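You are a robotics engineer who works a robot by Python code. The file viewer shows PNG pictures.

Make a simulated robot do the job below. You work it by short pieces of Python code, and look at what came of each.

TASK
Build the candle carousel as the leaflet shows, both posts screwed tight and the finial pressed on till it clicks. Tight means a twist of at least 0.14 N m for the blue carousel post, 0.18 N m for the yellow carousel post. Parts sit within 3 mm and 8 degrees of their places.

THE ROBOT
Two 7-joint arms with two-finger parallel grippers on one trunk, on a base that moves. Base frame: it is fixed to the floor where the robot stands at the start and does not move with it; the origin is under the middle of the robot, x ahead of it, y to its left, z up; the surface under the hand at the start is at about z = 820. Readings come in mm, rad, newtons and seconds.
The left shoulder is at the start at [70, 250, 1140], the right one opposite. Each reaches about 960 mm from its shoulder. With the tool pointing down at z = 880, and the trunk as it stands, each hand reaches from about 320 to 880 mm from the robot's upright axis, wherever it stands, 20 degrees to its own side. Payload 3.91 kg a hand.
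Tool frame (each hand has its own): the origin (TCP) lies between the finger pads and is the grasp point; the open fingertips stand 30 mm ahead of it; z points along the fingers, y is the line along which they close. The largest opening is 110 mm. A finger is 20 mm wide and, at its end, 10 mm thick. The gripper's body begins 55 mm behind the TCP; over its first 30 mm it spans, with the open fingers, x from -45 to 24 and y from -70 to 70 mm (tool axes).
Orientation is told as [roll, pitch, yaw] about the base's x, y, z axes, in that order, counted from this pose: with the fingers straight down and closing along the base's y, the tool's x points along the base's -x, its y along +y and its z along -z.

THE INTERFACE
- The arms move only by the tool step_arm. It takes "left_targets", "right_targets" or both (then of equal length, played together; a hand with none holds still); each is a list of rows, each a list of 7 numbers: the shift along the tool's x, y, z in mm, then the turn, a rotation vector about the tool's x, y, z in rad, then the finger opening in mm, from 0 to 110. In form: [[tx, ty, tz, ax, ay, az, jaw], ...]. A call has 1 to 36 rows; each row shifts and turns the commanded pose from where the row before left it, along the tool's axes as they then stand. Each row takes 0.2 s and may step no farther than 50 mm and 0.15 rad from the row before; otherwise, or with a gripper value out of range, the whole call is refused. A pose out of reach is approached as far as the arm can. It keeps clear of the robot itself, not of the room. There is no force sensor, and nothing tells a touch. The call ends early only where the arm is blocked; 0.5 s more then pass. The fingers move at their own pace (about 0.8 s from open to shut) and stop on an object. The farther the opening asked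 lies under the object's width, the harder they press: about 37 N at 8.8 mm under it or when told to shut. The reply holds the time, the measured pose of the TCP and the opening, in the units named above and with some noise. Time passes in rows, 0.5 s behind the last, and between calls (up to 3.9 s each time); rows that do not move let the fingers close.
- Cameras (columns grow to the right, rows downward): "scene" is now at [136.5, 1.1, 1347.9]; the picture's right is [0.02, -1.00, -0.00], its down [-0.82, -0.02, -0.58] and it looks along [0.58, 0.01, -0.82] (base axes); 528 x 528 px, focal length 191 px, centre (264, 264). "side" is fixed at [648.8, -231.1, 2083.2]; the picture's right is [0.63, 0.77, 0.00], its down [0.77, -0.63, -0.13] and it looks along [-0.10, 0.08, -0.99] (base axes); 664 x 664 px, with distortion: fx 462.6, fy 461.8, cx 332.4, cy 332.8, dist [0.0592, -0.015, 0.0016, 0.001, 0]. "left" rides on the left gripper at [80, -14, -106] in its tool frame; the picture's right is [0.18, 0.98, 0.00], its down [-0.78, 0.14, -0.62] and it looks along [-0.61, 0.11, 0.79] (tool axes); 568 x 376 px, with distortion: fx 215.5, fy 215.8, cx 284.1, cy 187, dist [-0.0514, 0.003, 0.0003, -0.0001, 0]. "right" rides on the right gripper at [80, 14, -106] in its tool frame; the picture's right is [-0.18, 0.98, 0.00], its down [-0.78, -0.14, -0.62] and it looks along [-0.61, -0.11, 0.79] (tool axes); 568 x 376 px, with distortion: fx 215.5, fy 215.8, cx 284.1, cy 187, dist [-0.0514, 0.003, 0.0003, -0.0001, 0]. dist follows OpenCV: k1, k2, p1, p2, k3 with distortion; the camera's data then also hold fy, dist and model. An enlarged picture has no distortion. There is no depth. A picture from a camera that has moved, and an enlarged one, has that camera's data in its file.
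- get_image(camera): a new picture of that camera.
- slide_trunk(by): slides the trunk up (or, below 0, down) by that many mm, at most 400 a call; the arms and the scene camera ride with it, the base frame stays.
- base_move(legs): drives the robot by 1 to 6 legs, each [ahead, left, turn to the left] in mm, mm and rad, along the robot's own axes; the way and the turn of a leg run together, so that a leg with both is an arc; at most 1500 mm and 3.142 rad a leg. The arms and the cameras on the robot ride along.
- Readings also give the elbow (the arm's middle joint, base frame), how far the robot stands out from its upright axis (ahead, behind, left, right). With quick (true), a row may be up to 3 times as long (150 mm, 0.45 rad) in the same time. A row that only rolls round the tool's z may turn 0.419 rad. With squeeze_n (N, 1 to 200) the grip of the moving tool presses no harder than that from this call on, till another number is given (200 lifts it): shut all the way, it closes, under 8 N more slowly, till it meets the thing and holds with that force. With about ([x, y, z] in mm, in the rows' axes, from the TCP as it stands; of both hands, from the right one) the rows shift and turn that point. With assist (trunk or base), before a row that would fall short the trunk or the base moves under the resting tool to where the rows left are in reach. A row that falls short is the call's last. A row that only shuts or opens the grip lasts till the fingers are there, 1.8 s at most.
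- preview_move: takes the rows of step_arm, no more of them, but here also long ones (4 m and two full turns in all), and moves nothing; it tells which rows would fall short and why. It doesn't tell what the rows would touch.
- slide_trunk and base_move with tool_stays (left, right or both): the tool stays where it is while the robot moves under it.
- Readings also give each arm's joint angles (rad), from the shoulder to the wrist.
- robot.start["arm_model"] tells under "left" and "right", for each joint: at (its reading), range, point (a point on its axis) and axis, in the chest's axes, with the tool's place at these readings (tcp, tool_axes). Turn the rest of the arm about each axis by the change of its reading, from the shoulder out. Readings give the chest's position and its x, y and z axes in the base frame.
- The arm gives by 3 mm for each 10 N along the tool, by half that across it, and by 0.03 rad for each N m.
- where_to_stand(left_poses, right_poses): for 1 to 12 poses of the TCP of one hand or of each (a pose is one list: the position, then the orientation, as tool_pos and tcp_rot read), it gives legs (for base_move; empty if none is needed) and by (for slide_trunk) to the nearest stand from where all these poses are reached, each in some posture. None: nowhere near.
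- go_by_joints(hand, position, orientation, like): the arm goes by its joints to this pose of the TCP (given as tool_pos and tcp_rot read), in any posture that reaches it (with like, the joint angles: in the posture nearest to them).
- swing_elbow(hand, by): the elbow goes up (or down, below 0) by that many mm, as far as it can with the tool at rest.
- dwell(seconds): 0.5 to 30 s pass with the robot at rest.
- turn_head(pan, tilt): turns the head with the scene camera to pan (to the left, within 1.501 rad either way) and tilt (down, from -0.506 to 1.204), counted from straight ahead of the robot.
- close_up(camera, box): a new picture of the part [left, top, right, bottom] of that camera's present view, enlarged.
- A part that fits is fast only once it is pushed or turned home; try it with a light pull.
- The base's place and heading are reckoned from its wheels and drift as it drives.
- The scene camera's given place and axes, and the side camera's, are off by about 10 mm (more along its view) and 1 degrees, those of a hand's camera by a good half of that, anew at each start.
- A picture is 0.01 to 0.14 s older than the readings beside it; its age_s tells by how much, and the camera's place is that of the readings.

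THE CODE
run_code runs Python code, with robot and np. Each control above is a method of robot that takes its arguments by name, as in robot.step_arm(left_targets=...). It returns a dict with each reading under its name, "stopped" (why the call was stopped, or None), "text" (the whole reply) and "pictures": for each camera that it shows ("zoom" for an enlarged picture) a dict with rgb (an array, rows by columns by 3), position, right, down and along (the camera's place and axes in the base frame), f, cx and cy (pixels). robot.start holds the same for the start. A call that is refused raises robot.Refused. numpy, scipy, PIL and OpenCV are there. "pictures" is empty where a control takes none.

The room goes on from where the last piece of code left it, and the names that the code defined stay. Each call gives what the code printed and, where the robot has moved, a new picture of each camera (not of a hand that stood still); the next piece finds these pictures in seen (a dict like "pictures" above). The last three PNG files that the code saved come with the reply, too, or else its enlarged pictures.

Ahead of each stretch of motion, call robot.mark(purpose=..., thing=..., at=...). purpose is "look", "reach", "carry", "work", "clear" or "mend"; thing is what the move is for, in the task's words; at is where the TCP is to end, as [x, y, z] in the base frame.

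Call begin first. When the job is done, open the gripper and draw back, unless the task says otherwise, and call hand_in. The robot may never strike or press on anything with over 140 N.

Request:
begin()

```text
The code runs in /workdir/runs/start0.
t: 0.0
left_tool_pos: [478.9, 147.1, 1144.6]
left_tcp_rot: [-0.002, 0.002, 0.0]
left_grip_width: 110.2
left_joint angles: [1.689, 0.651, -1.162, 1.969, -1.283, 1.969, -1.745]
left_elbow: [395.1, 475.4, 1185.7]
right_tool_pos: [545.0, -278.8, 1145.6]
right_tcp_rot: [0.001, 0.002, 0.0]
right_grip_width: 110.2
right_joint angles: [1.679, 0.874, -1.18, 1.803, -1.382, 2.011, -2.157]
right_elbow: [338.6, -546.2, 1176.1]
trunk travel left (down, up): [-575.0, 365.0]
robot x, y, heading: [0.4, 1.5, 0.003]
stands out: [600.0, 290.0, 557.0, 628.0]
chest position: [5.0, -0.7, 1140.2]
chest axes: [[1.0, 0.0, -0.0039], [0.0, 1.0, 0.0004], [0.0039, -0.0004, 1.0]]
head pan, tilt: [0.021, 0.953]
at 0 s; pictures: scene, right, left, side
```

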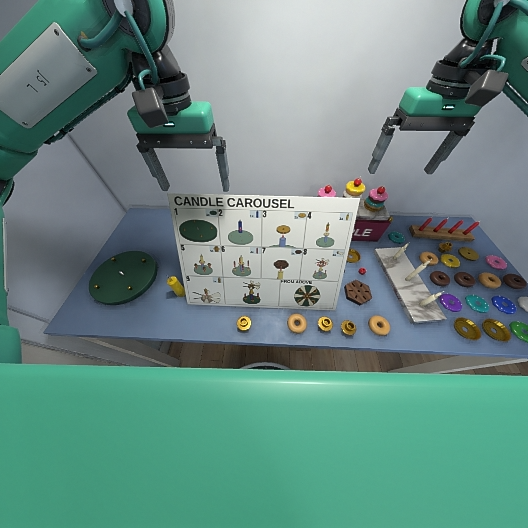

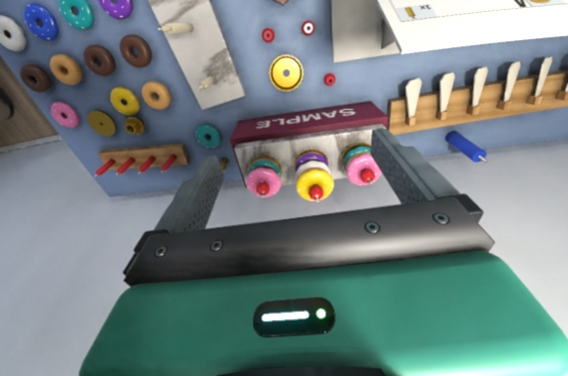

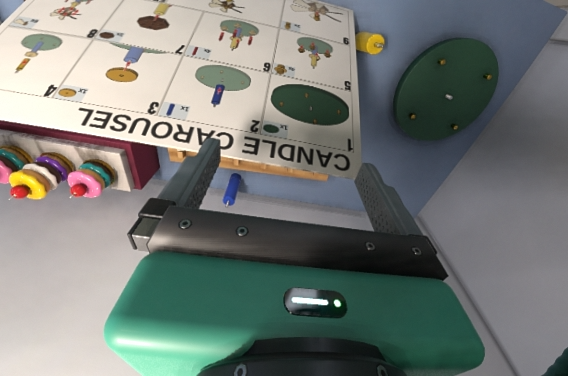

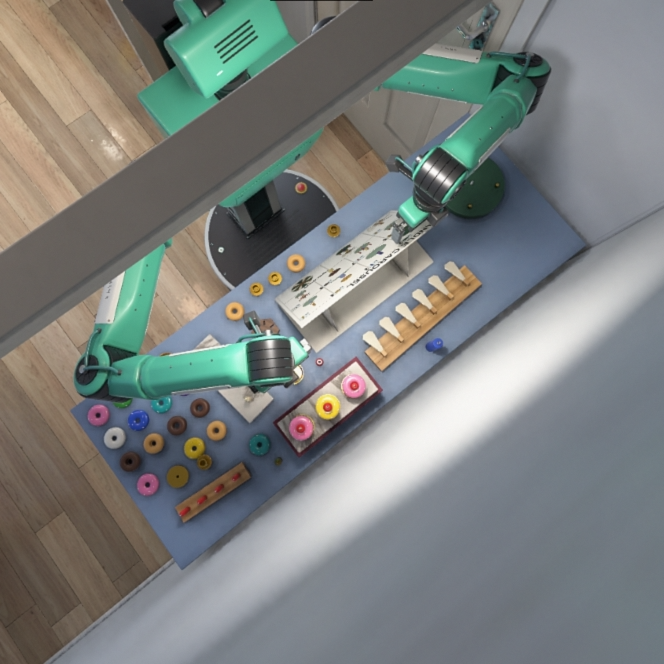

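```python
import numpy as np, cv2, os
from PIL import Image
print(os.getcwd())
print(robot.start.keys())
def save(p, name):
    Image.fromarray(p['rgb'] if isinstance(p,dict) else p).save(name)
r = robot.close_up(camera="scene", box=[160,185,370,315])
print(r['text'])
z=r['pictures']['zoom']; print(z['rgb'].shape, {k:v for k,v in z.items() if k!='rgb'})
```

```text
/workdir/runs/start0
dict_keys(['stopped', 'text', 't', 'left_tool_pos', 'left_tcp_rot', 'left_grip_width', 'left_joint angles', 'left_elbow', 'right_tool_pos', 'right_tcp_rot', 'right_grip_width', 'right_joint angles', 'right_elbow', 'trunk travel left (down, up)', 'robot x, y, heading', 'stands out', 'chest position', 'chest axes', 'head pan, tilt', 'pictures', 'arm_model'])
2.51 times; it has an f, cx and cy of its own
(528, 528, 3) {'position': array([1.3650e+02, 1.1000e+00, 1.3479e+03]), 'right': array([ 2.050e-02, -9.998e-01, -5.000e-04]), 'down': array([-0.8174, -0.0165, -0.5759]), 'along': array([ 0.5758,  0.0122, -0.8175]), 'f': 480.4, 'cx': 261.5, 'cy': 299.2, 'age_s': 0.046}
at 0 s; pictures: 002_zoom.png
```

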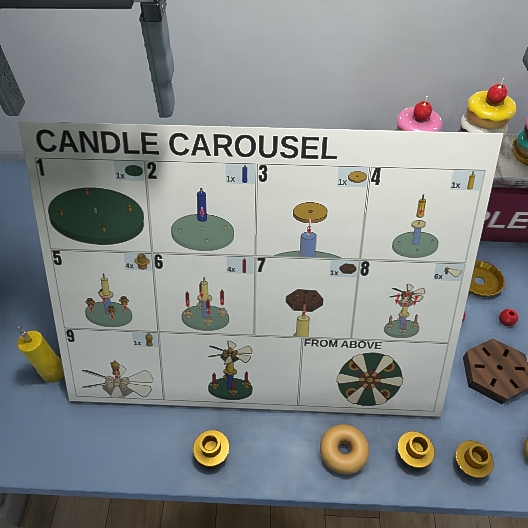

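```python
def zoom(cam, box, name=None, scale=1):
    r = robot.close_up(camera=cam, box=[int(b) for b in box])
    z = r['pictures']['zoom']
    if name:
        im = Image.fromarray(z['rgb'])
        if scale!=1: im = im.resize((int(im.width*scale), int(im.height*scale)), Image.LANCZOS)
        im.save(name)
    return z
z=zoom("scene",[170,203,264,297],"a.png",2)
z=zoom("scene",[260,203,354,297],"b.png",2)
z=zoom("scene",[180,260,350,330],"c.png",2)
```

```text
at 0 s; pictures: a.png, b.png, c.png
```

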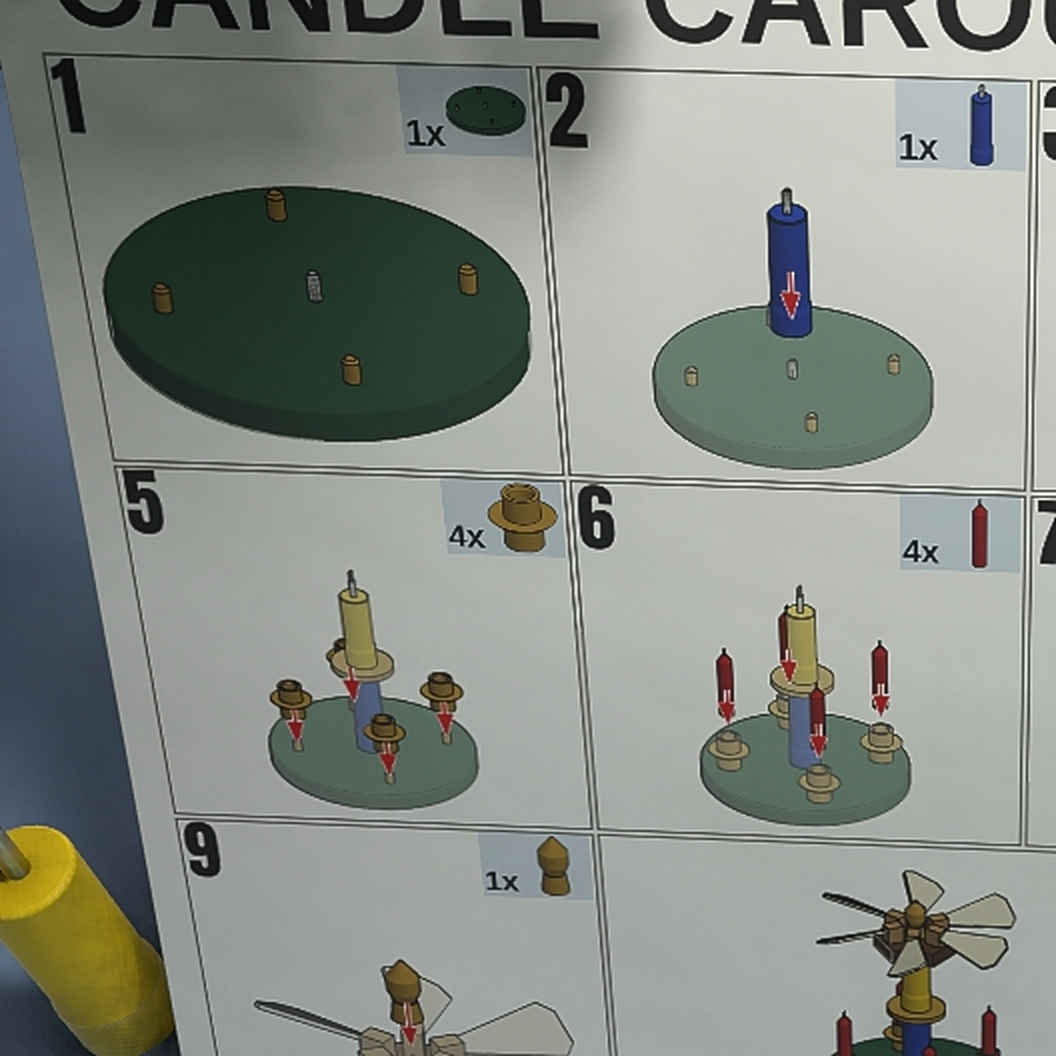

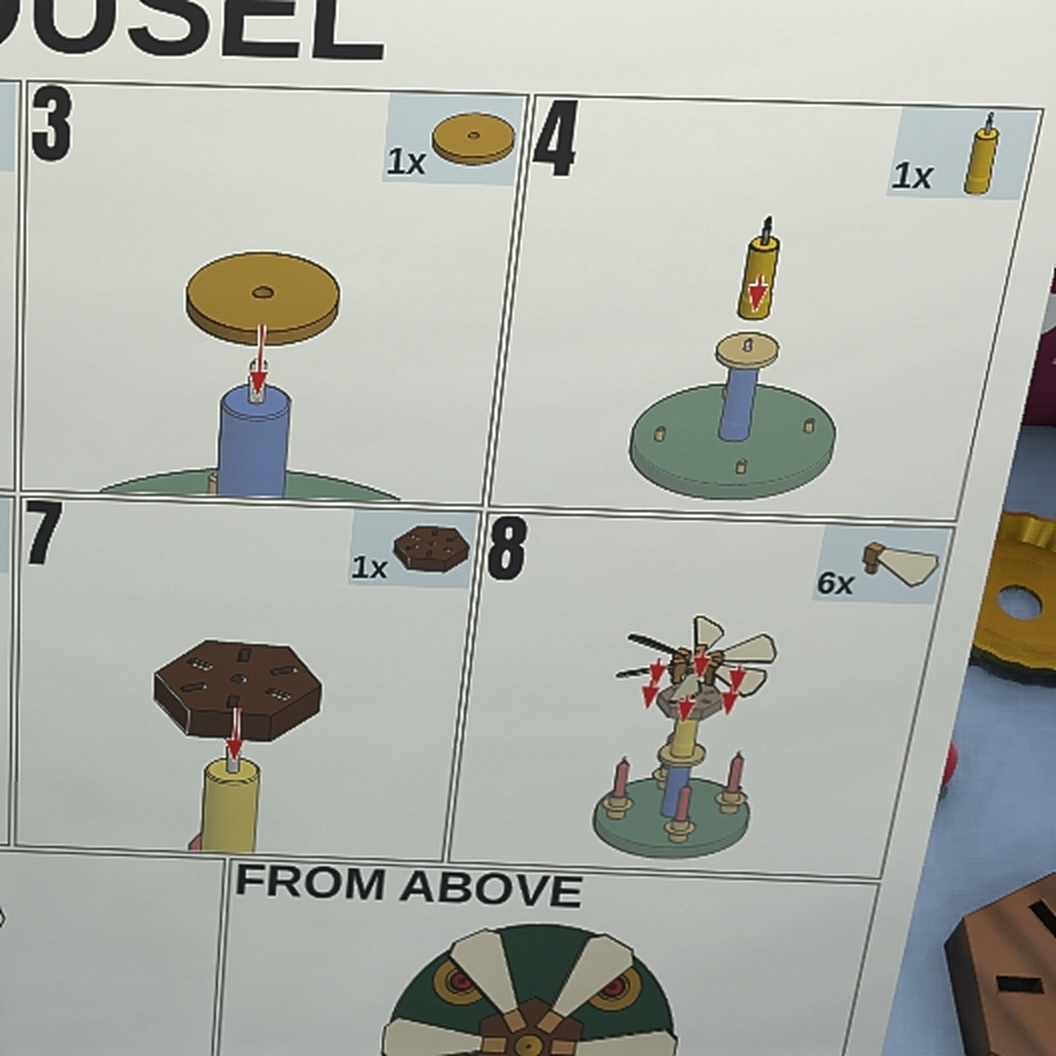

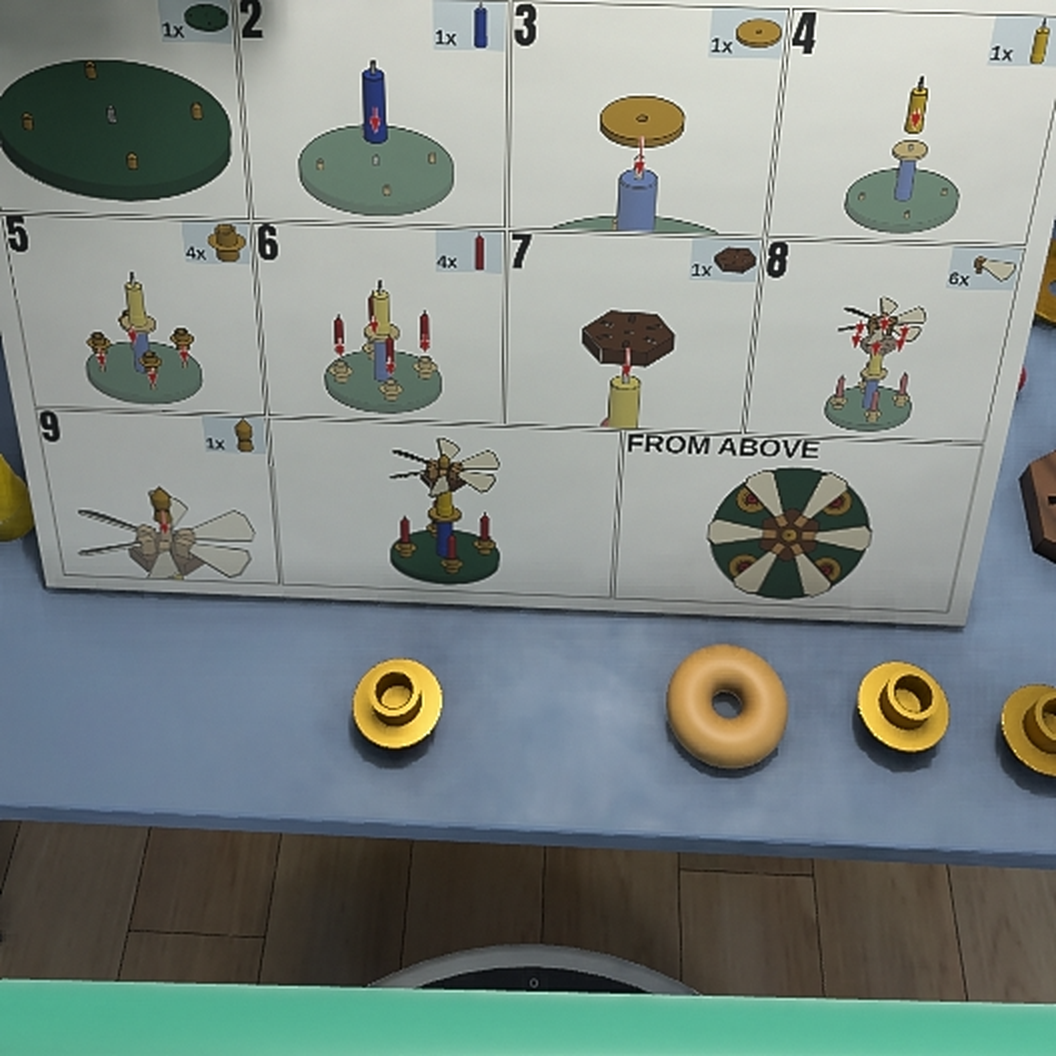

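```python
z=zoom("scene",[180,260,280,320],"a.png",2)
z=zoom("scene",[270,240,345,315],"b.png",2)
z=zoom("scene",[330,160,528,358],"c.png",2)
```

```text
at 0 s; pictures: a.png, b.png, c.png
```

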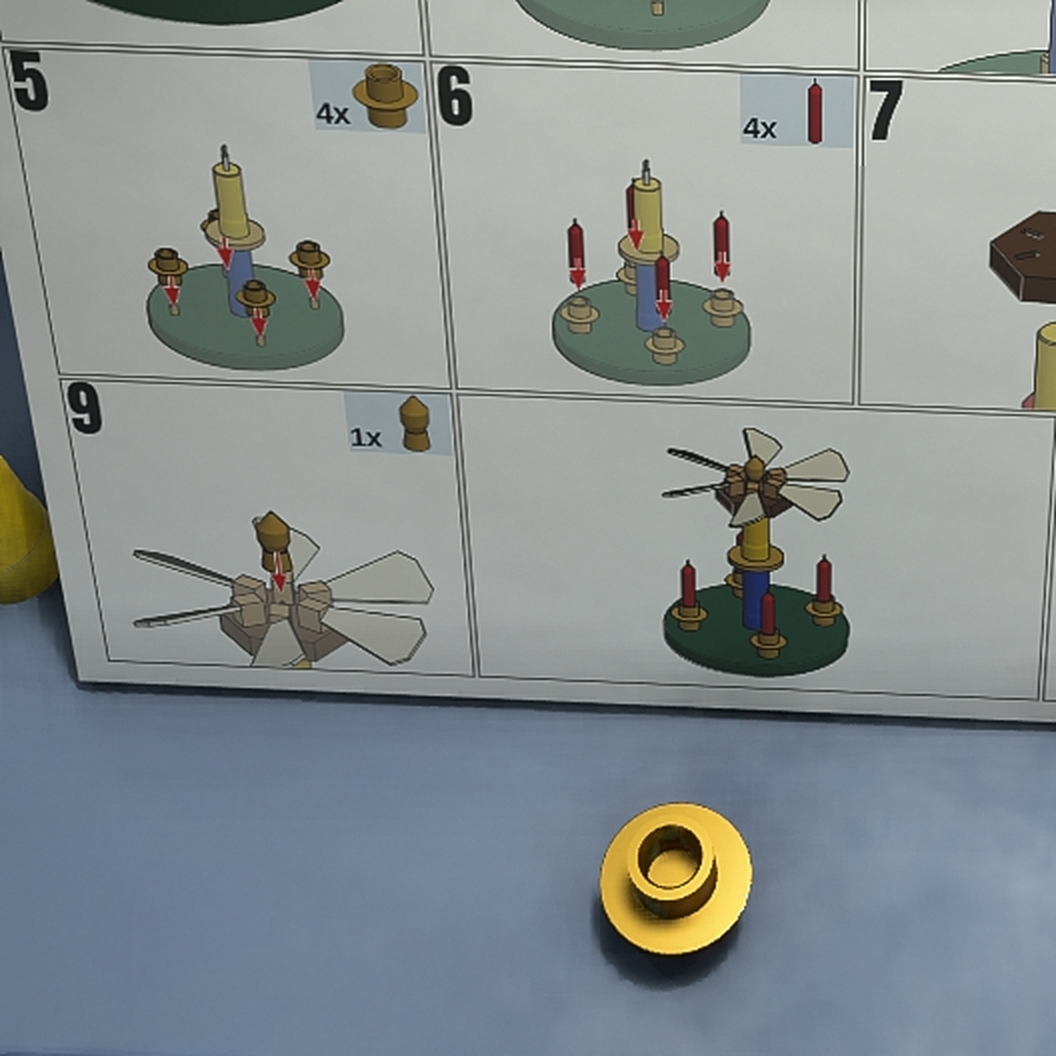

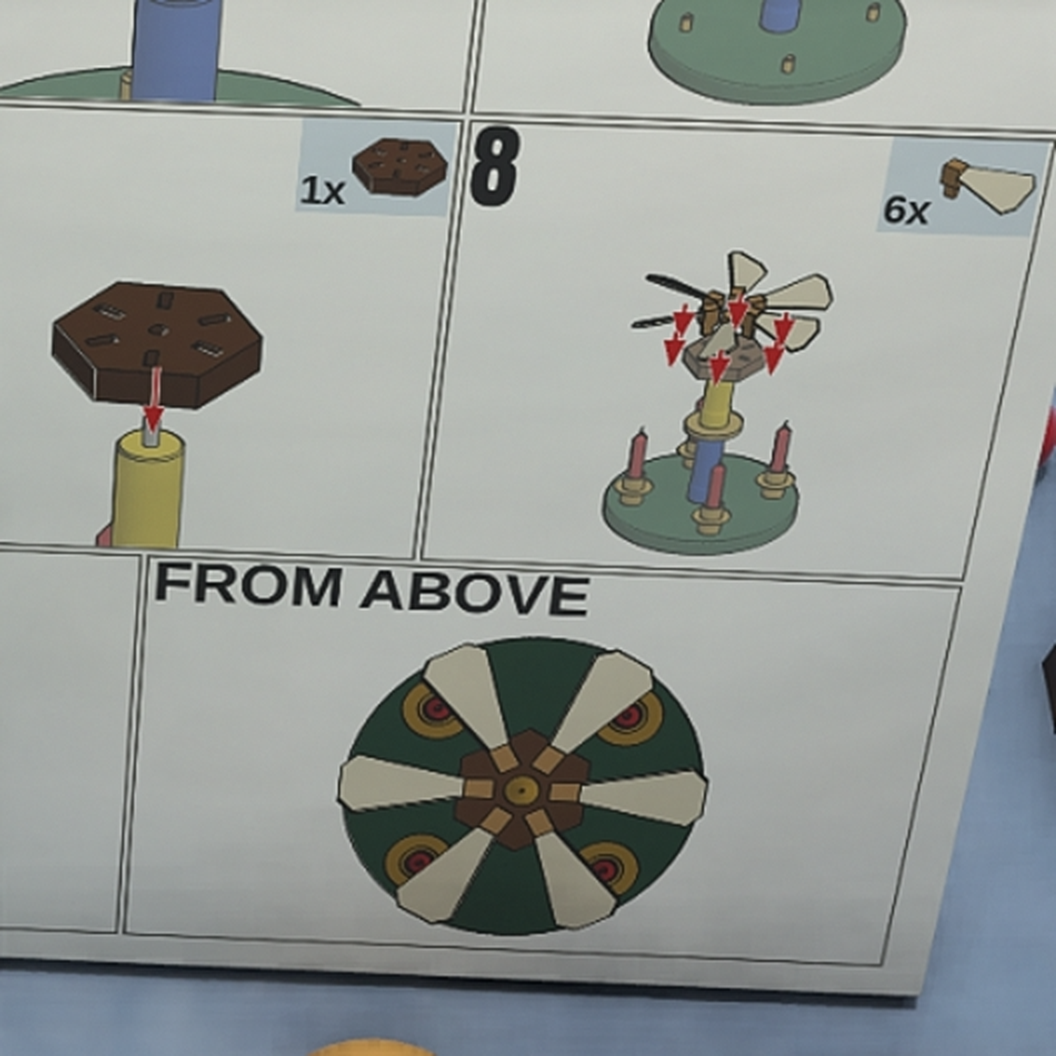

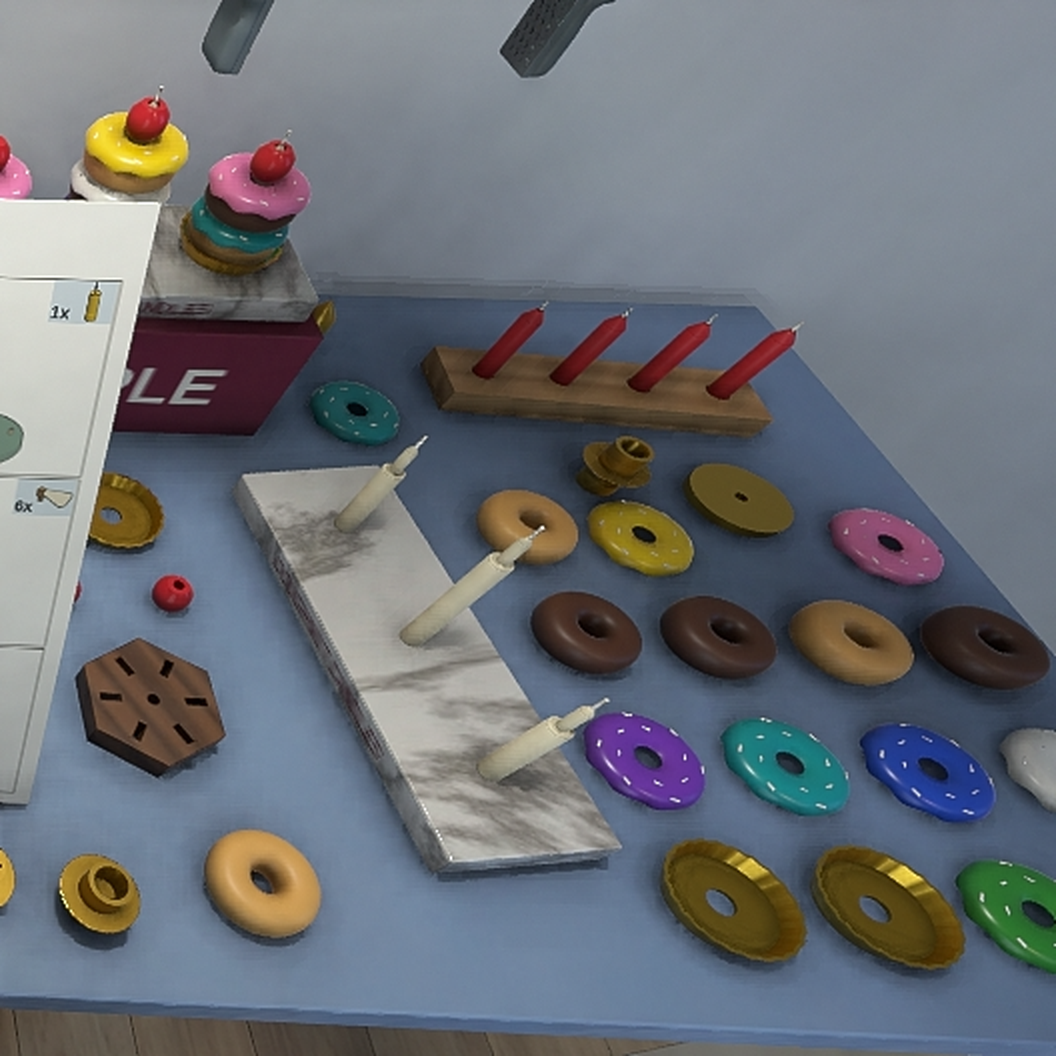

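```python
z=zoom("side",[60,350,310,600],"a.png",1.6)
z=zoom("side",[200,200,420,420],"b.png",1.6)
z=zoom("side",[340,140,580,380],"c.png",1.6)
```

```text
at 0 s; pictures: a.png, b.png, c.png
```

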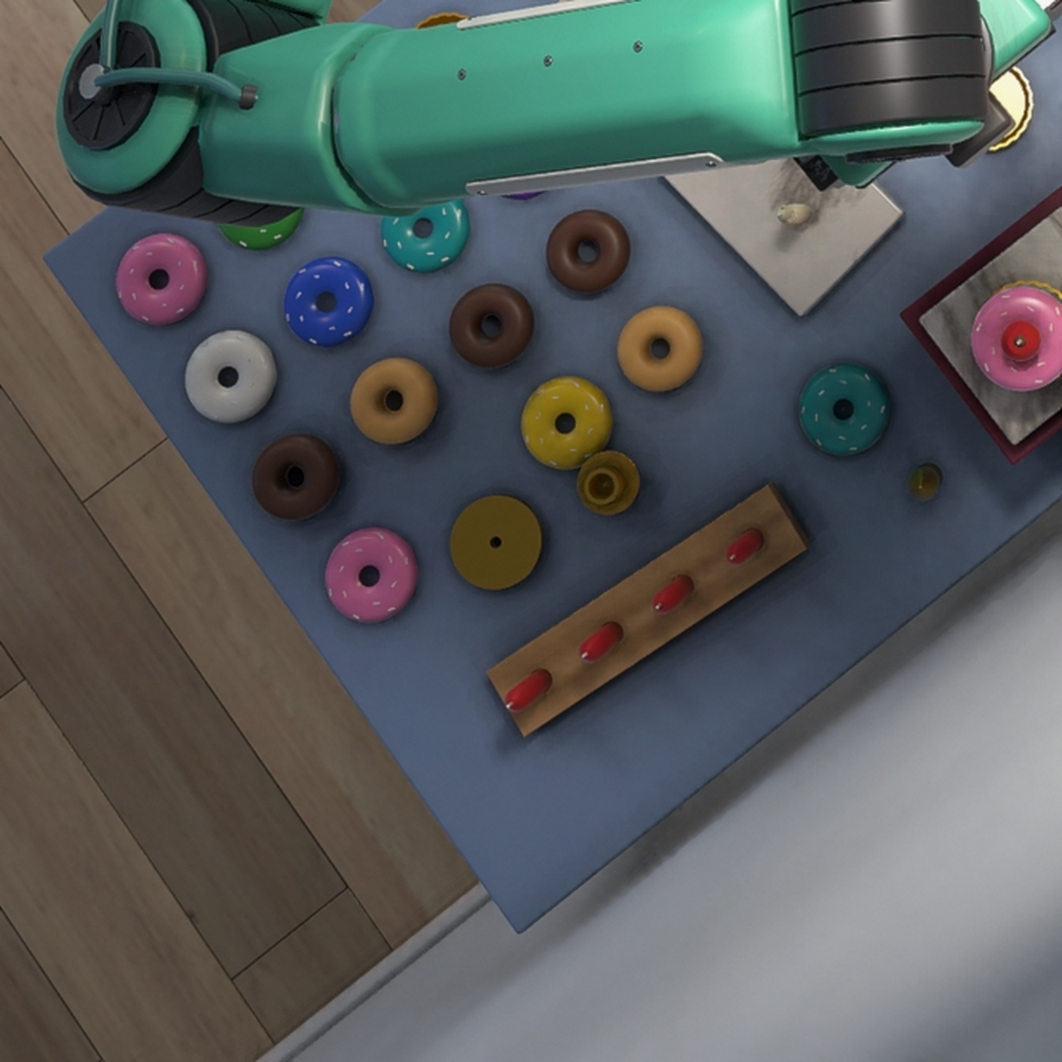

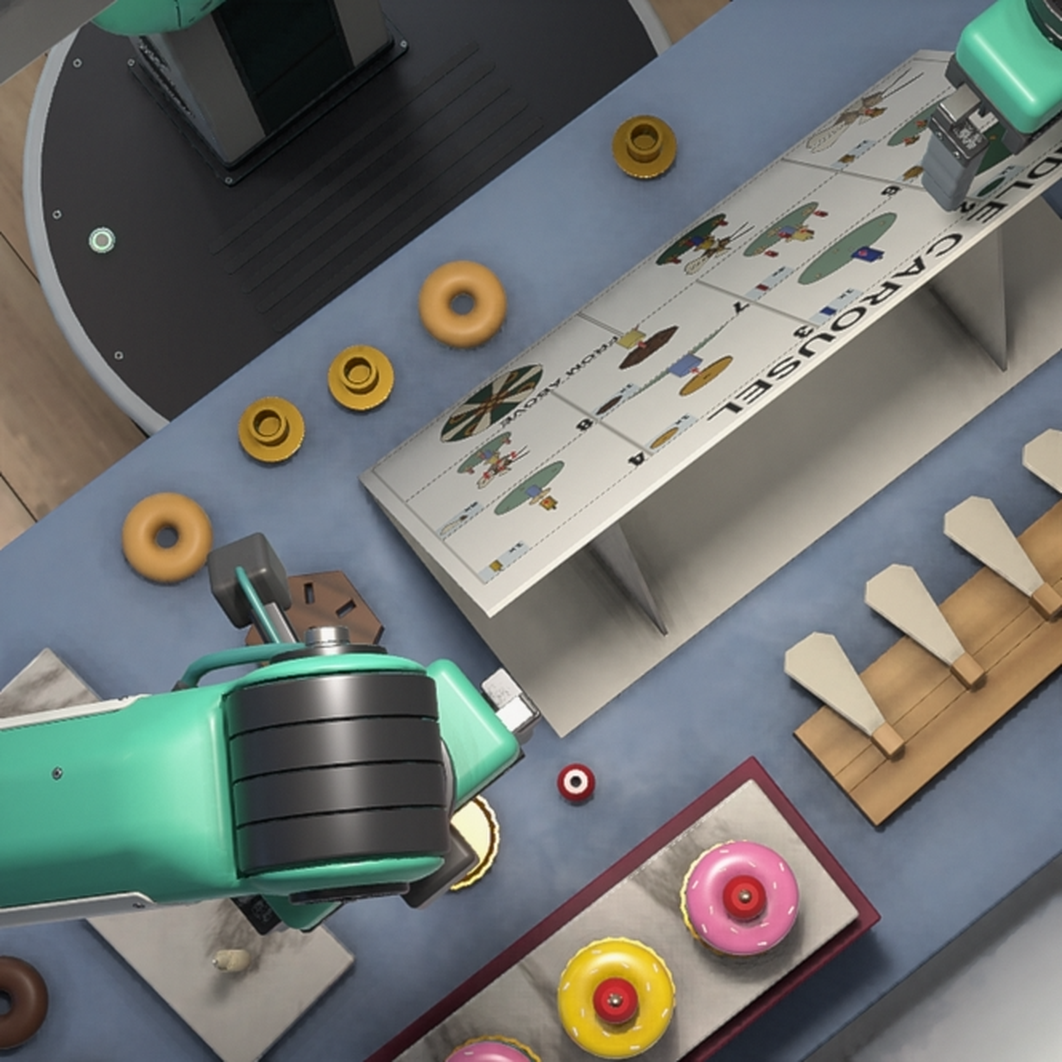

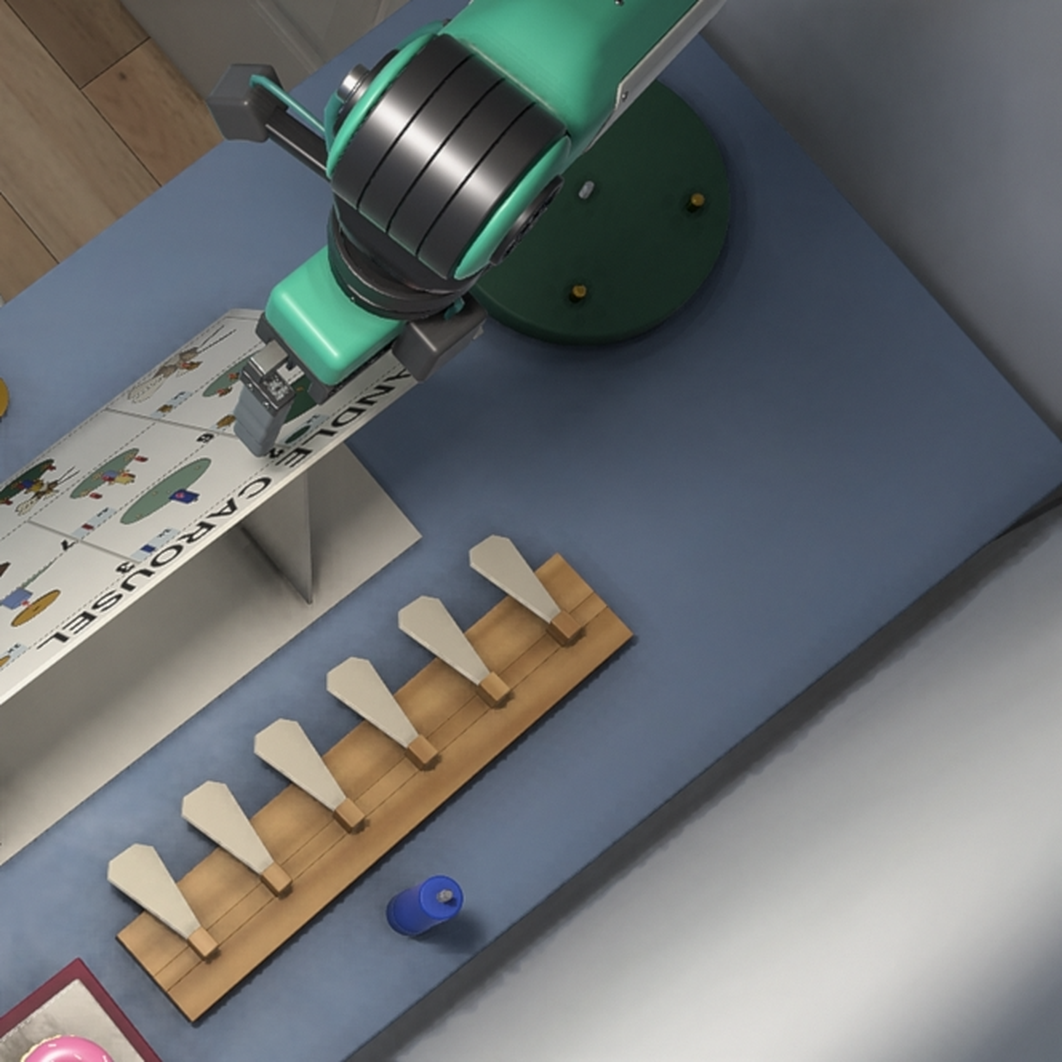

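```python
from scipy.spatial.transform import Rotation as Rot
np.set_printoptions(precision=2, suppress=True, linewidth=160)
S=robot.start
for c,p in S['pictures'].items():
    print(c,{k:v for k,v in p.items() if k!='rgb'})
print(S['arm_model'])
def ray(p,u,v):
    f=p['f']; fy=p.get('fy',f)
    if 'dist' in p and p['dist'] is not None:
        K=np.array([[f,0,p['cx']],[0,fy,p['cy']],[0,0,1.]])
        x,y=cv2.undistortPoints(np.array([[[u,v]]],float),K,np.array(p['dist'],float))[0,0]
    else:
        x=(u-p['cx'])/f; y=(v-p['cy'])/fy
    d=np.array(p['along'])+x*np.array(p['right'])+y*np.array(p['down'])
    return np.array(p['position'],float), d/np.linalg.norm(d)
def onz(p,u,v,z):
    o,d=ray(p,u,v); return o+d*(z-o[2])/d[2]
def proj(p,X):
    X=np.atleast_2d(np.array(X,float))-np.array(p['position'])
    c=np.stack([X@np.array(p['right']),X@np.array(p['down']),X@np.array(p['along'])],1)
    f=p['f']; fy=p.get('fy',f)
    if 'dist' in p and p['dist'] is not None:
        K=np.array([[f,0,p['cx']],[0,fy,p['cy']],[0,0,1.]])
        return cv2.projectPoints(c,np.zeros(3),np.zeros(3),K,np.array(p['dist'],float))[0][:,0]
    return np.stack([p['cx']+f*c[:,0]/c[:,2],p['cy']+fy*c[:,1]/c[:,2]],1)
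def tri(*rays):
    A=np.zeros((3,3));b=np.zeros(3)
    for o,d in rays:
        M=np.eye(3)-np.outer(d,d);A+=M;b+=M@o
    X=np.linalg.solve(A,b)
    return X,[float(np.linalg.norm((np.eye(3)-np.outer(d,d))@(X-o))) for o,d in rays]
sc=S['pictures']['scene']; sd=S['pictures']['side']; L=S['pictures']['left']; Rr=S['pictures']['right']
for n,(u,v),zz in [('base',(476,187),840),('blue',(434,346),840),('cup1',(334,230),840),('cup2',(275,278),840),('cup3',(257,289),840),('cup4',(203,463),840),('disc',(177,477),825),('finial',(278,461),840),('blade1',(468,282),860),('blade6',(386,353),860),('c1',(235,479),860),('c4',(185,511),860),('tablecorner',(71,411),820),('tc2',(182,569),820),('tc3',(585,247),820)]:
    print(n,onz(sd,u,v,zz))
for n,(u,v),zz in [('base',(123,274),840),('cup1',(244,324),840),('cup2',(325,324),840),('cup3',(349,328),840),('hub',(358,291),835),('yellow',(180,291),825),('leafletBL',(187,305),820),('leafletBR',(336,310),820),('tableFL',(44,333),820),('tableBL',(130,207),820),('tableBR',(471,217),820)]:
    print(n,onz(sc,u,v,zz))
```

```text
scene {'position': array([ 136.5,    1.1, 1347.9]), 'right': array([ 0.02, -1.  , -0.  ]), 'down': array([-0.82, -0.02, -0.58]), 'along': array([ 0.58,  0.01, -0.82]), 'f': 191.1, 'cx': 264.0, 'cy': 264.0, 'age_s': 0.046}
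right {'position': array([ 464.4, -266. , 1250.6]), 'right': array([0.18, 0.98, 0.  ]), 'down': array([ 0.78, -0.14,  0.62]), 'along': array([ 0.61, -0.11, -0.79]), 'f': 215.5, 'cx': 284.1, 'cy': 187.0, 'fy': 215.8, 'dist': array([-0.05,  0.  ,  0.  , -0.  ,  0.  ]), 'model': 'radial', 'age_s': 0.048}
left {'position': array([ 397.4,  132.7, 1248.9]), 'right': array([-0.18,  0.98,  0.  ]), 'down': array([0.78, 0.14, 0.61]), 'along': array([ 0.6 ,  0.11, -0.79]), 'f': 215.5, 'cx': 284.1, 'cy': 187.0, 'fy': 215.8, 'dist': array([-0.05,  0.  ,  0.  , -0.  ,  0.  ]), 'model': 'radial', 'age_s': 0.031}
side {'position': array([ 648.8, -231.1, 2083.2]), 'right': array([0.63, 0.77, 0.  ]), 'down': array([ 0.77, -0.63, -0.13]), 'along': array([-0.1 ,  0.08, -0.99]), 'f': 462.6, 'cx': 332.4, 'cy': 332.8, 'fy': 461.8, 'dist': array([ 0.06, -0.01,  0.  ,  0.  ,  0.  ]), 'model': 'radial', 'age_s': 0.078}
{'left': {'at': [1.68913, 0.65066, -1.16204, 1.96786, -1.28247, 1.96908, -1.74585], 'range': [[-1.15192, 2.96706], [-0.40143, 2.56563], [-2.56563, 2.56563], [0.03491, 2.51327], [-2.86234, 2.86234], [-2.00713, 2.00713], [-3.00197, 3.00197]], 'point': [[65.6, 174.9, 0.5], [65.6, 250.5, 0.5], [160.3, 323.2, 12.1], [391.5, 478.2, 48.5], [428.7, 376.3, 99.9], [468.6, 148.0, 197.8], [469.0, 147.9, 142.8]], 'axis': [[0.0, -1.0, 0.0004], [-0.122, 0.0004, 0.9925], [-0.7897, -0.6058, -0.0968], [0.3509, -0.3166, -0.8813], [-0.1586, 0.9074, -0.3892], [0.9846, 0.1749, 0.0066], [-0.0068, 0.0003, 1.0]], 'slides': [False, False, False, False, False, False, False], 'tcp': [469.9, 147.9, 7.8], 'tool_axes': [[-1.0, -0.0008, -0.0068], [-0.0008, 1.0, -0.0004], [0.0068, -0.0003, -1.0]]}, 'right': {'at': [1.67901, 0.87424, -1.17967, 1.80293, -1.38178, 2.01097, -2.15705], 'range': [[-1.15192, 2.96706], [-0.40143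, 2.56563], [-2.56563, 2.56563], [0.03491, 2.51327], [-2.86234, 2.86234], [-2.00713, 2.00713], [-3.00197, 3.00197]], 'point': [[65.6, -173.9, 0.7], [65.6, -249.5, 0.7], [142.1, -341.6, 9.4], [333.8, -544.5, 38.7], [408.2, -467.4, 93.0], [533.4, -277.8, 201.0], [533.7, -277.8, 146.0]], 'axis': [[0.0, -1.0, 0.0004], [0.1119, -0.0004, -0.9937], [0.6375, -0.7671, 0.0721], [-0.3941, -0.2442, 0.886], [0.4976, 0.7538, 0.4292], [-0.833, 0.5533, -0.006], [0.0068, -0.0005, -1.0]], 'slides': [False, False, False, False, False, False, False], 'tcp': [534.7, -277.9, 11.0], 'tool_axes': [[-1.0, 0.0001, -0.0068], [0.0001, 1.0, -0.0005], [0.0068, -0.0005, -1.0]]}}
base [457.49 446.08 840.  ]
blue [722.64  62.13 840.  ]
cup1 [300.39  60.91 840.  ]
cup2 [ 303.33 -151.65  840.  ]
cup3 [ 296.31 -209.03  840.  ]
cup4 [ 571.53 -601.72  840.  ]
disc [ 555.64 -678.84  825.  ]
finial [ 691.62 -449.5   840.  ]
blade1 [648.15 241.6  860.  ]
blade6 [655.3 -52.7 860. ]
c1 [ 655.9  -557.21  860.  ]
c4 [ 636.94 -699.44  860.  ]
tablecorner [ 240.69 -792.39  820.  ]
tc2 [ 743.73 -802.62  820.  ]
tc3 [777.56 569.33 820.  ]
base [446.96 450.11 840.  ]
cup1 [297.79  57.91 840.  ]
cup2 [ 302.18 -157.67  840.  ]
cup3 [ 292.89 -219.04  840.  ]
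hub [ 404.84 -273.81  835.  ]
yellow [399.1  262.56 825.  ]
leafletBL [356.54 231.99 820.  ]
leafletBR [ 350.  -202.3  820. ]
tableFL [268.91 597.19 820.  ]
tableBL [795.16 588.56 820.  ]
tableBR [ 760.11 -831.43  820.  ]
at 0 s; pictures: none, as the robot has not moved
```

```python
z=zoom("side",[100,0,600,300],"a.png",1.6)
z2=zoom("scene",[0,150,240,390],"b.png",2)
z3=zoom("left",[340,0,568,200],"c.png",2)
print(z['rgb'].shape,z3['rgb'].shape)
# leaflet top corners
print('TR',tri(ray(sc,360,198),ray(sd,301.5,327.5)))
print('TL',tri(ray(sc,168,194),ray(L,357,179)))
print('BL',tri(ray(sc,187,305),ray(L,354,10)))
print('TR2',tri(ray(sc,360,198),ray(Rr,401,53),ray(sd,301.5,327.5)))
for u,v in [(355,110),(390,170),(330,60)]:
    print(onz(sd,u,v,0))
```

```text
(664, 664, 3) (377, 568, 3)
TR (array([ 494.51, -194.86, 1093.73]), [3.253212995778297, 3.2532129957782643])
TL (array([ 493.02,  215.1 , 1097.98]), [0.49875668556916164, 0.49875668556899383])
BL (array([358.42, 237.13, 814.07]), [2.500290169679175, 2.5002901696792934])
TR2 (array([ 493.37, -194.75, 1093.67]), [2.8910102276189664, 1.6536377170251673, 3.8283872505821788])
[-330.98  713.69    0.  ]
[  6.41 649.14   0.  ]
[-604.99  783.23    0.  ]
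at 0 s; pictures: a.png, b.png, c.png
```

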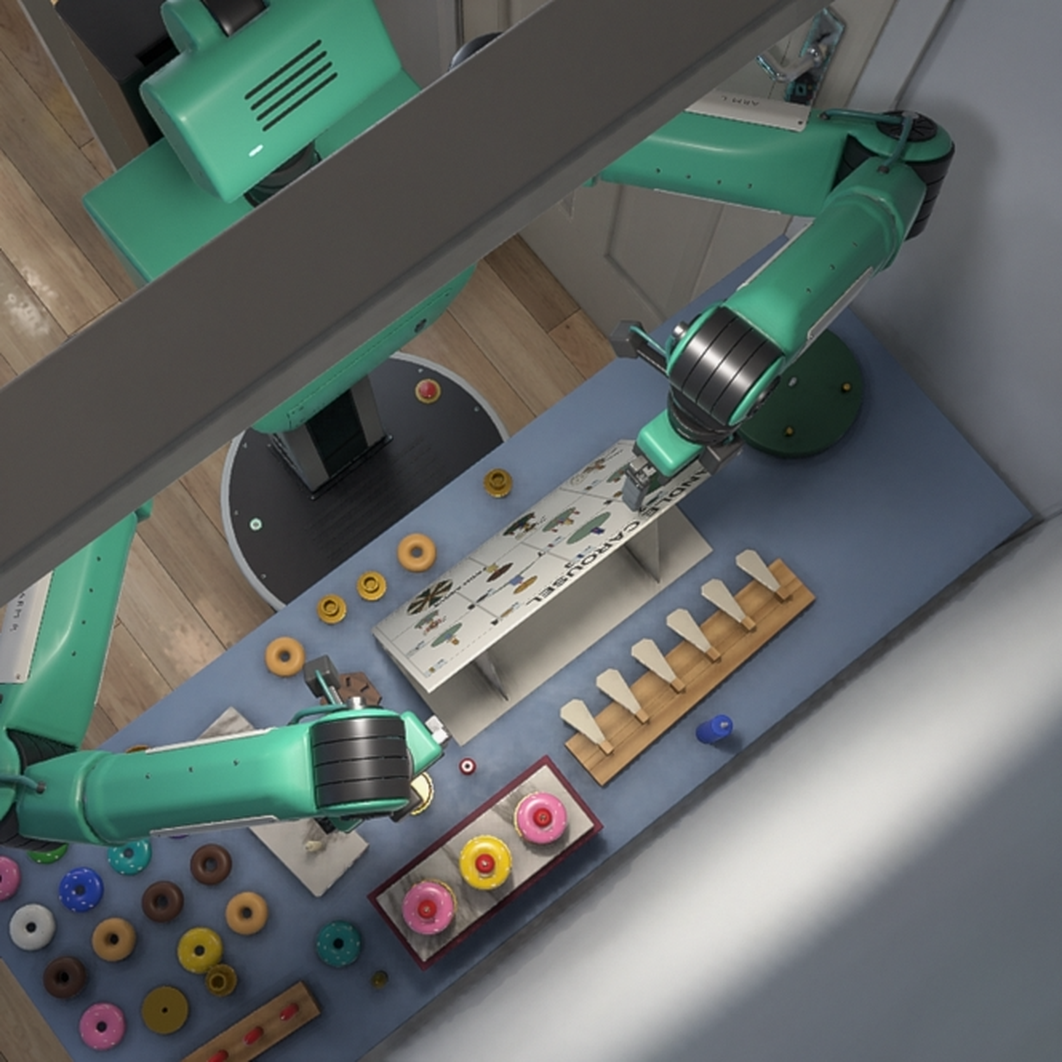

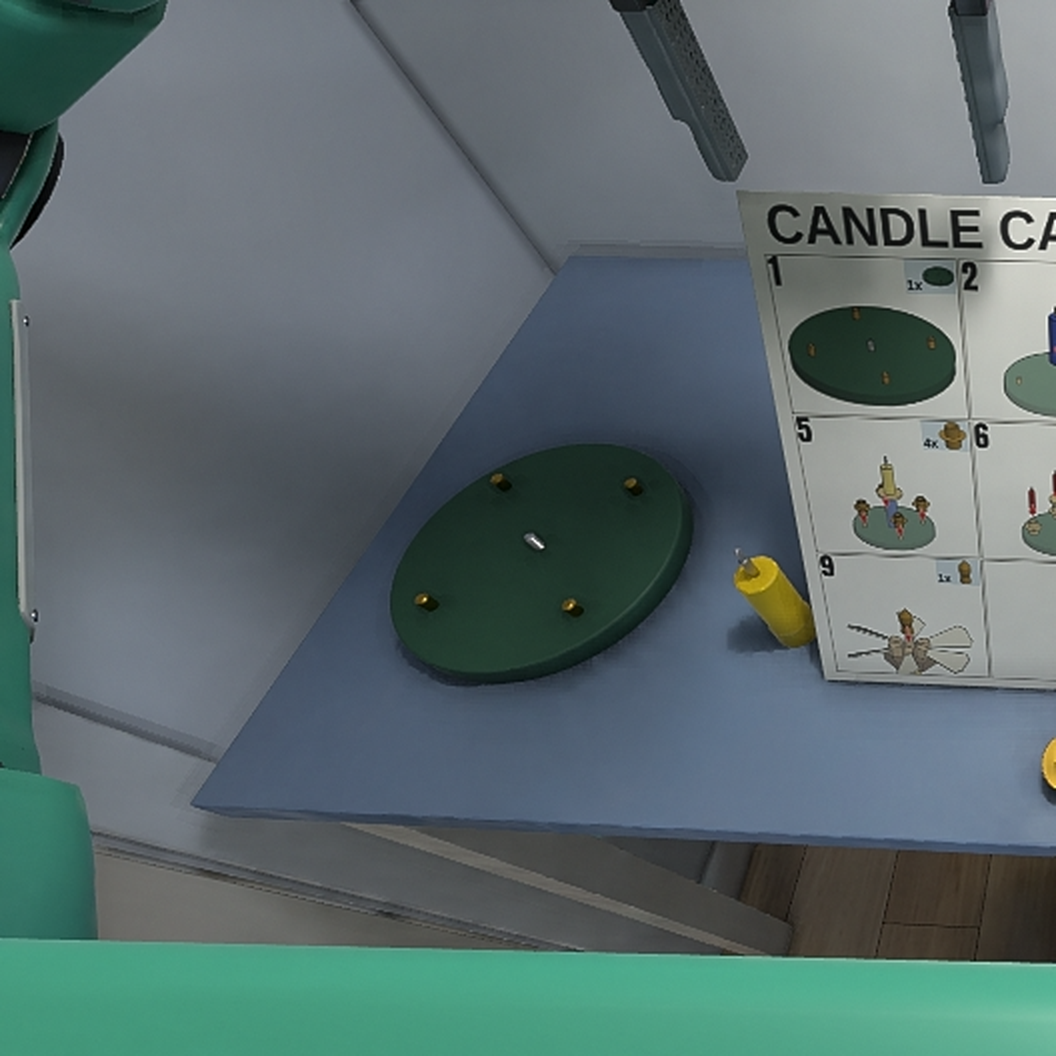

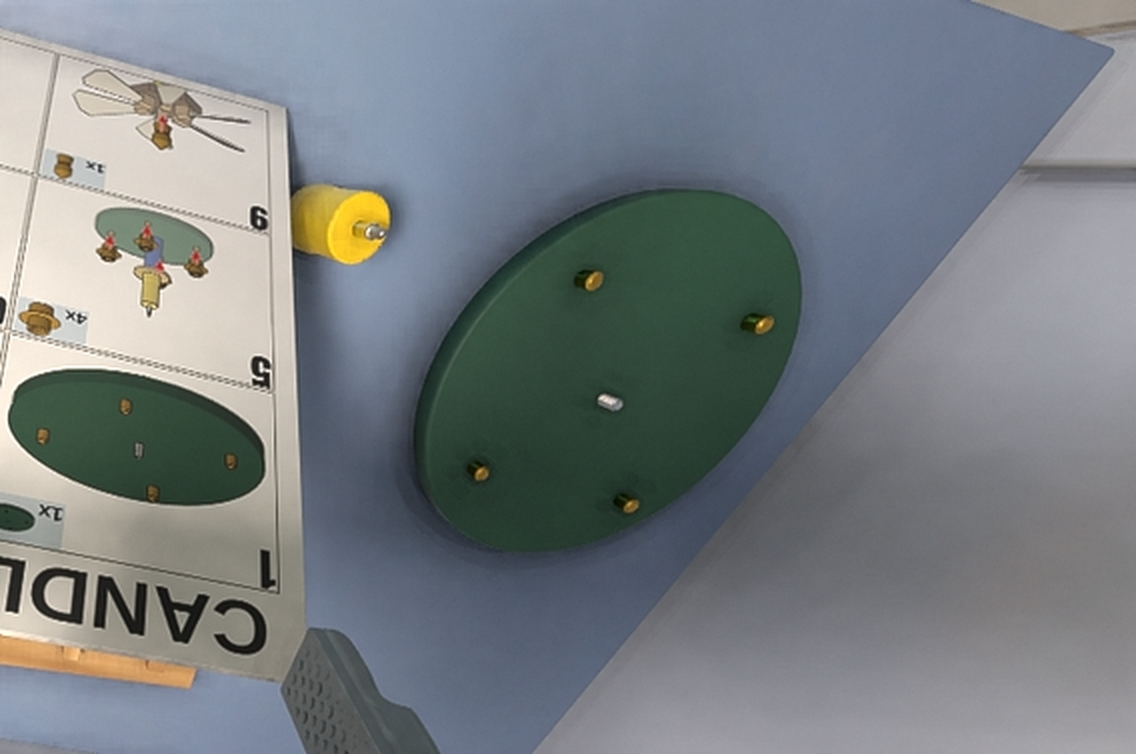

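```python
import time
# room corner from two vertical-line views
def vline(p,pts):
    out=[]
    for u,v in pts:
        o,d=ray(p,u,v); out.append((o[:2],d[:2]/np.linalg.norm(d[:2])))
    return out
a=vline(sc,[(80,150),(126,212)]); b=vline(sd,[(590,245),(660,207)])
for (o1,d1) in a:
    for (o2,d2) in b:
        t=np.linalg.solve(np.stack([d1,-d2],1),o2-o1); print('corner',o1+t[0]*d1)
print('door bottom',onz(sd,100+520/2.124,235/2.124,0),onz(sd,100+612/2.124,355/2.124,0))
print('handle',onz(sd,100+770/2.124,70/2.124,1050),onz(sd,100+770/2.124,70/2.124,950))
AM=S['arm_model']
def fk(hand,q):
    m=AM[hand]; T=np.eye(4); pts=[]
    for i in range(7):
        p=np.array(m['point'][i]); ax=np.array(m['axis'][i]); ax=ax/np.linalg.norm(ax)
        pts.append(T[:3,:3]@p+T[:3,3])
        R=Rot.from_rotvec(ax*(q[i]-m['at'][i])).as_matrix()
        Ti=np.eye(4); Ti[:3,:3]=R; Ti[:3,3]=p-R@p
        T=T@Ti
    return T[:3,:3]@np.array(m['tcp'])+T[:3,3], T[:3,:3]@np.array(m['tool_axes']).T, np.array(pts)
for h in ['left','right']:
    P=np.array(AM[h]['point']); print(h,np.linalg.norm(P[3]-P[1]),np.linalg.norm(P[5]-P[3]),np.linalg.norm(np.array(AM[h]['tcp'])-P[5]))
    print(fk(h,[0,0,0,0,0,0,0]))
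poses=[[450,448,900,0,0,1.2],[450,448,1130,0,0,1.2],[525,470,880,0,0,1.2],[420,520,880,0,0,1.2],[637,-700,900,0,0,0],[555,-679,850,0,0,0],[722,62,900,0,0,0],[300,-155,865,0,0,0],[405,-274,855,0,0,0]]
r=robot.where_to_stand(right_poses=poses); print(r['text'])
```

```text
corner [787.12 614.96]
corner [792.06 619.61]
corner [787.05 614.5 ]
corner [791.98 619.15]
door bottom [-359.56  674.01    0.  ] [-10.08 651.51   0.  ]
handle [ 177.73  560.24 1050.  ] [132.14 636.83 950.  ]
left 400.4523692026306 370.49553303649964 190.00447363154373
(array([  69.46,  250.29, -959.44]), array([[-1.,  0.,  0.],
       [ 0.,  1., -0.],
       [-0., -0., -1.]]), array([[  65.6 ,  174.9 ,    0.5 ],
       [  65.63,  250.5 ,    0.47],
       [  66.1 ,  250.5 , -119.48],
       [  87.25,  250.43, -399.4 ],
       [  67.77,  250.38, -517.85],
       [  68.8 ,  250.31, -769.44],
       [  68.94,  250.29, -824.44]]))
right 400.4999875156053 370.5540986144938 190.00447363154373
(array([  69.46, -250.06, -959.28]), array([[-1.,  0.,  0.],
       [ 0.,  1., -0.],
       [-0., -0., -1.]]), array([[  65.6 , -173.9 ,    0.7 ],
       [  65.57, -249.5 ,    0.73],
       [  66.09, -249.58, -119.31],
       [  87.15, -249.69, -399.19],
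       [  67.63, -249.71, -517.71],
       [  68.59, -249.83, -769.28],
       [  68.83, -249.94, -824.28]]))
legs: [[150.0, 0.0, 0.0], [0.0, 0.0, 1.047]]
by: 200.0
at 0 s; pictures: scene, side
```

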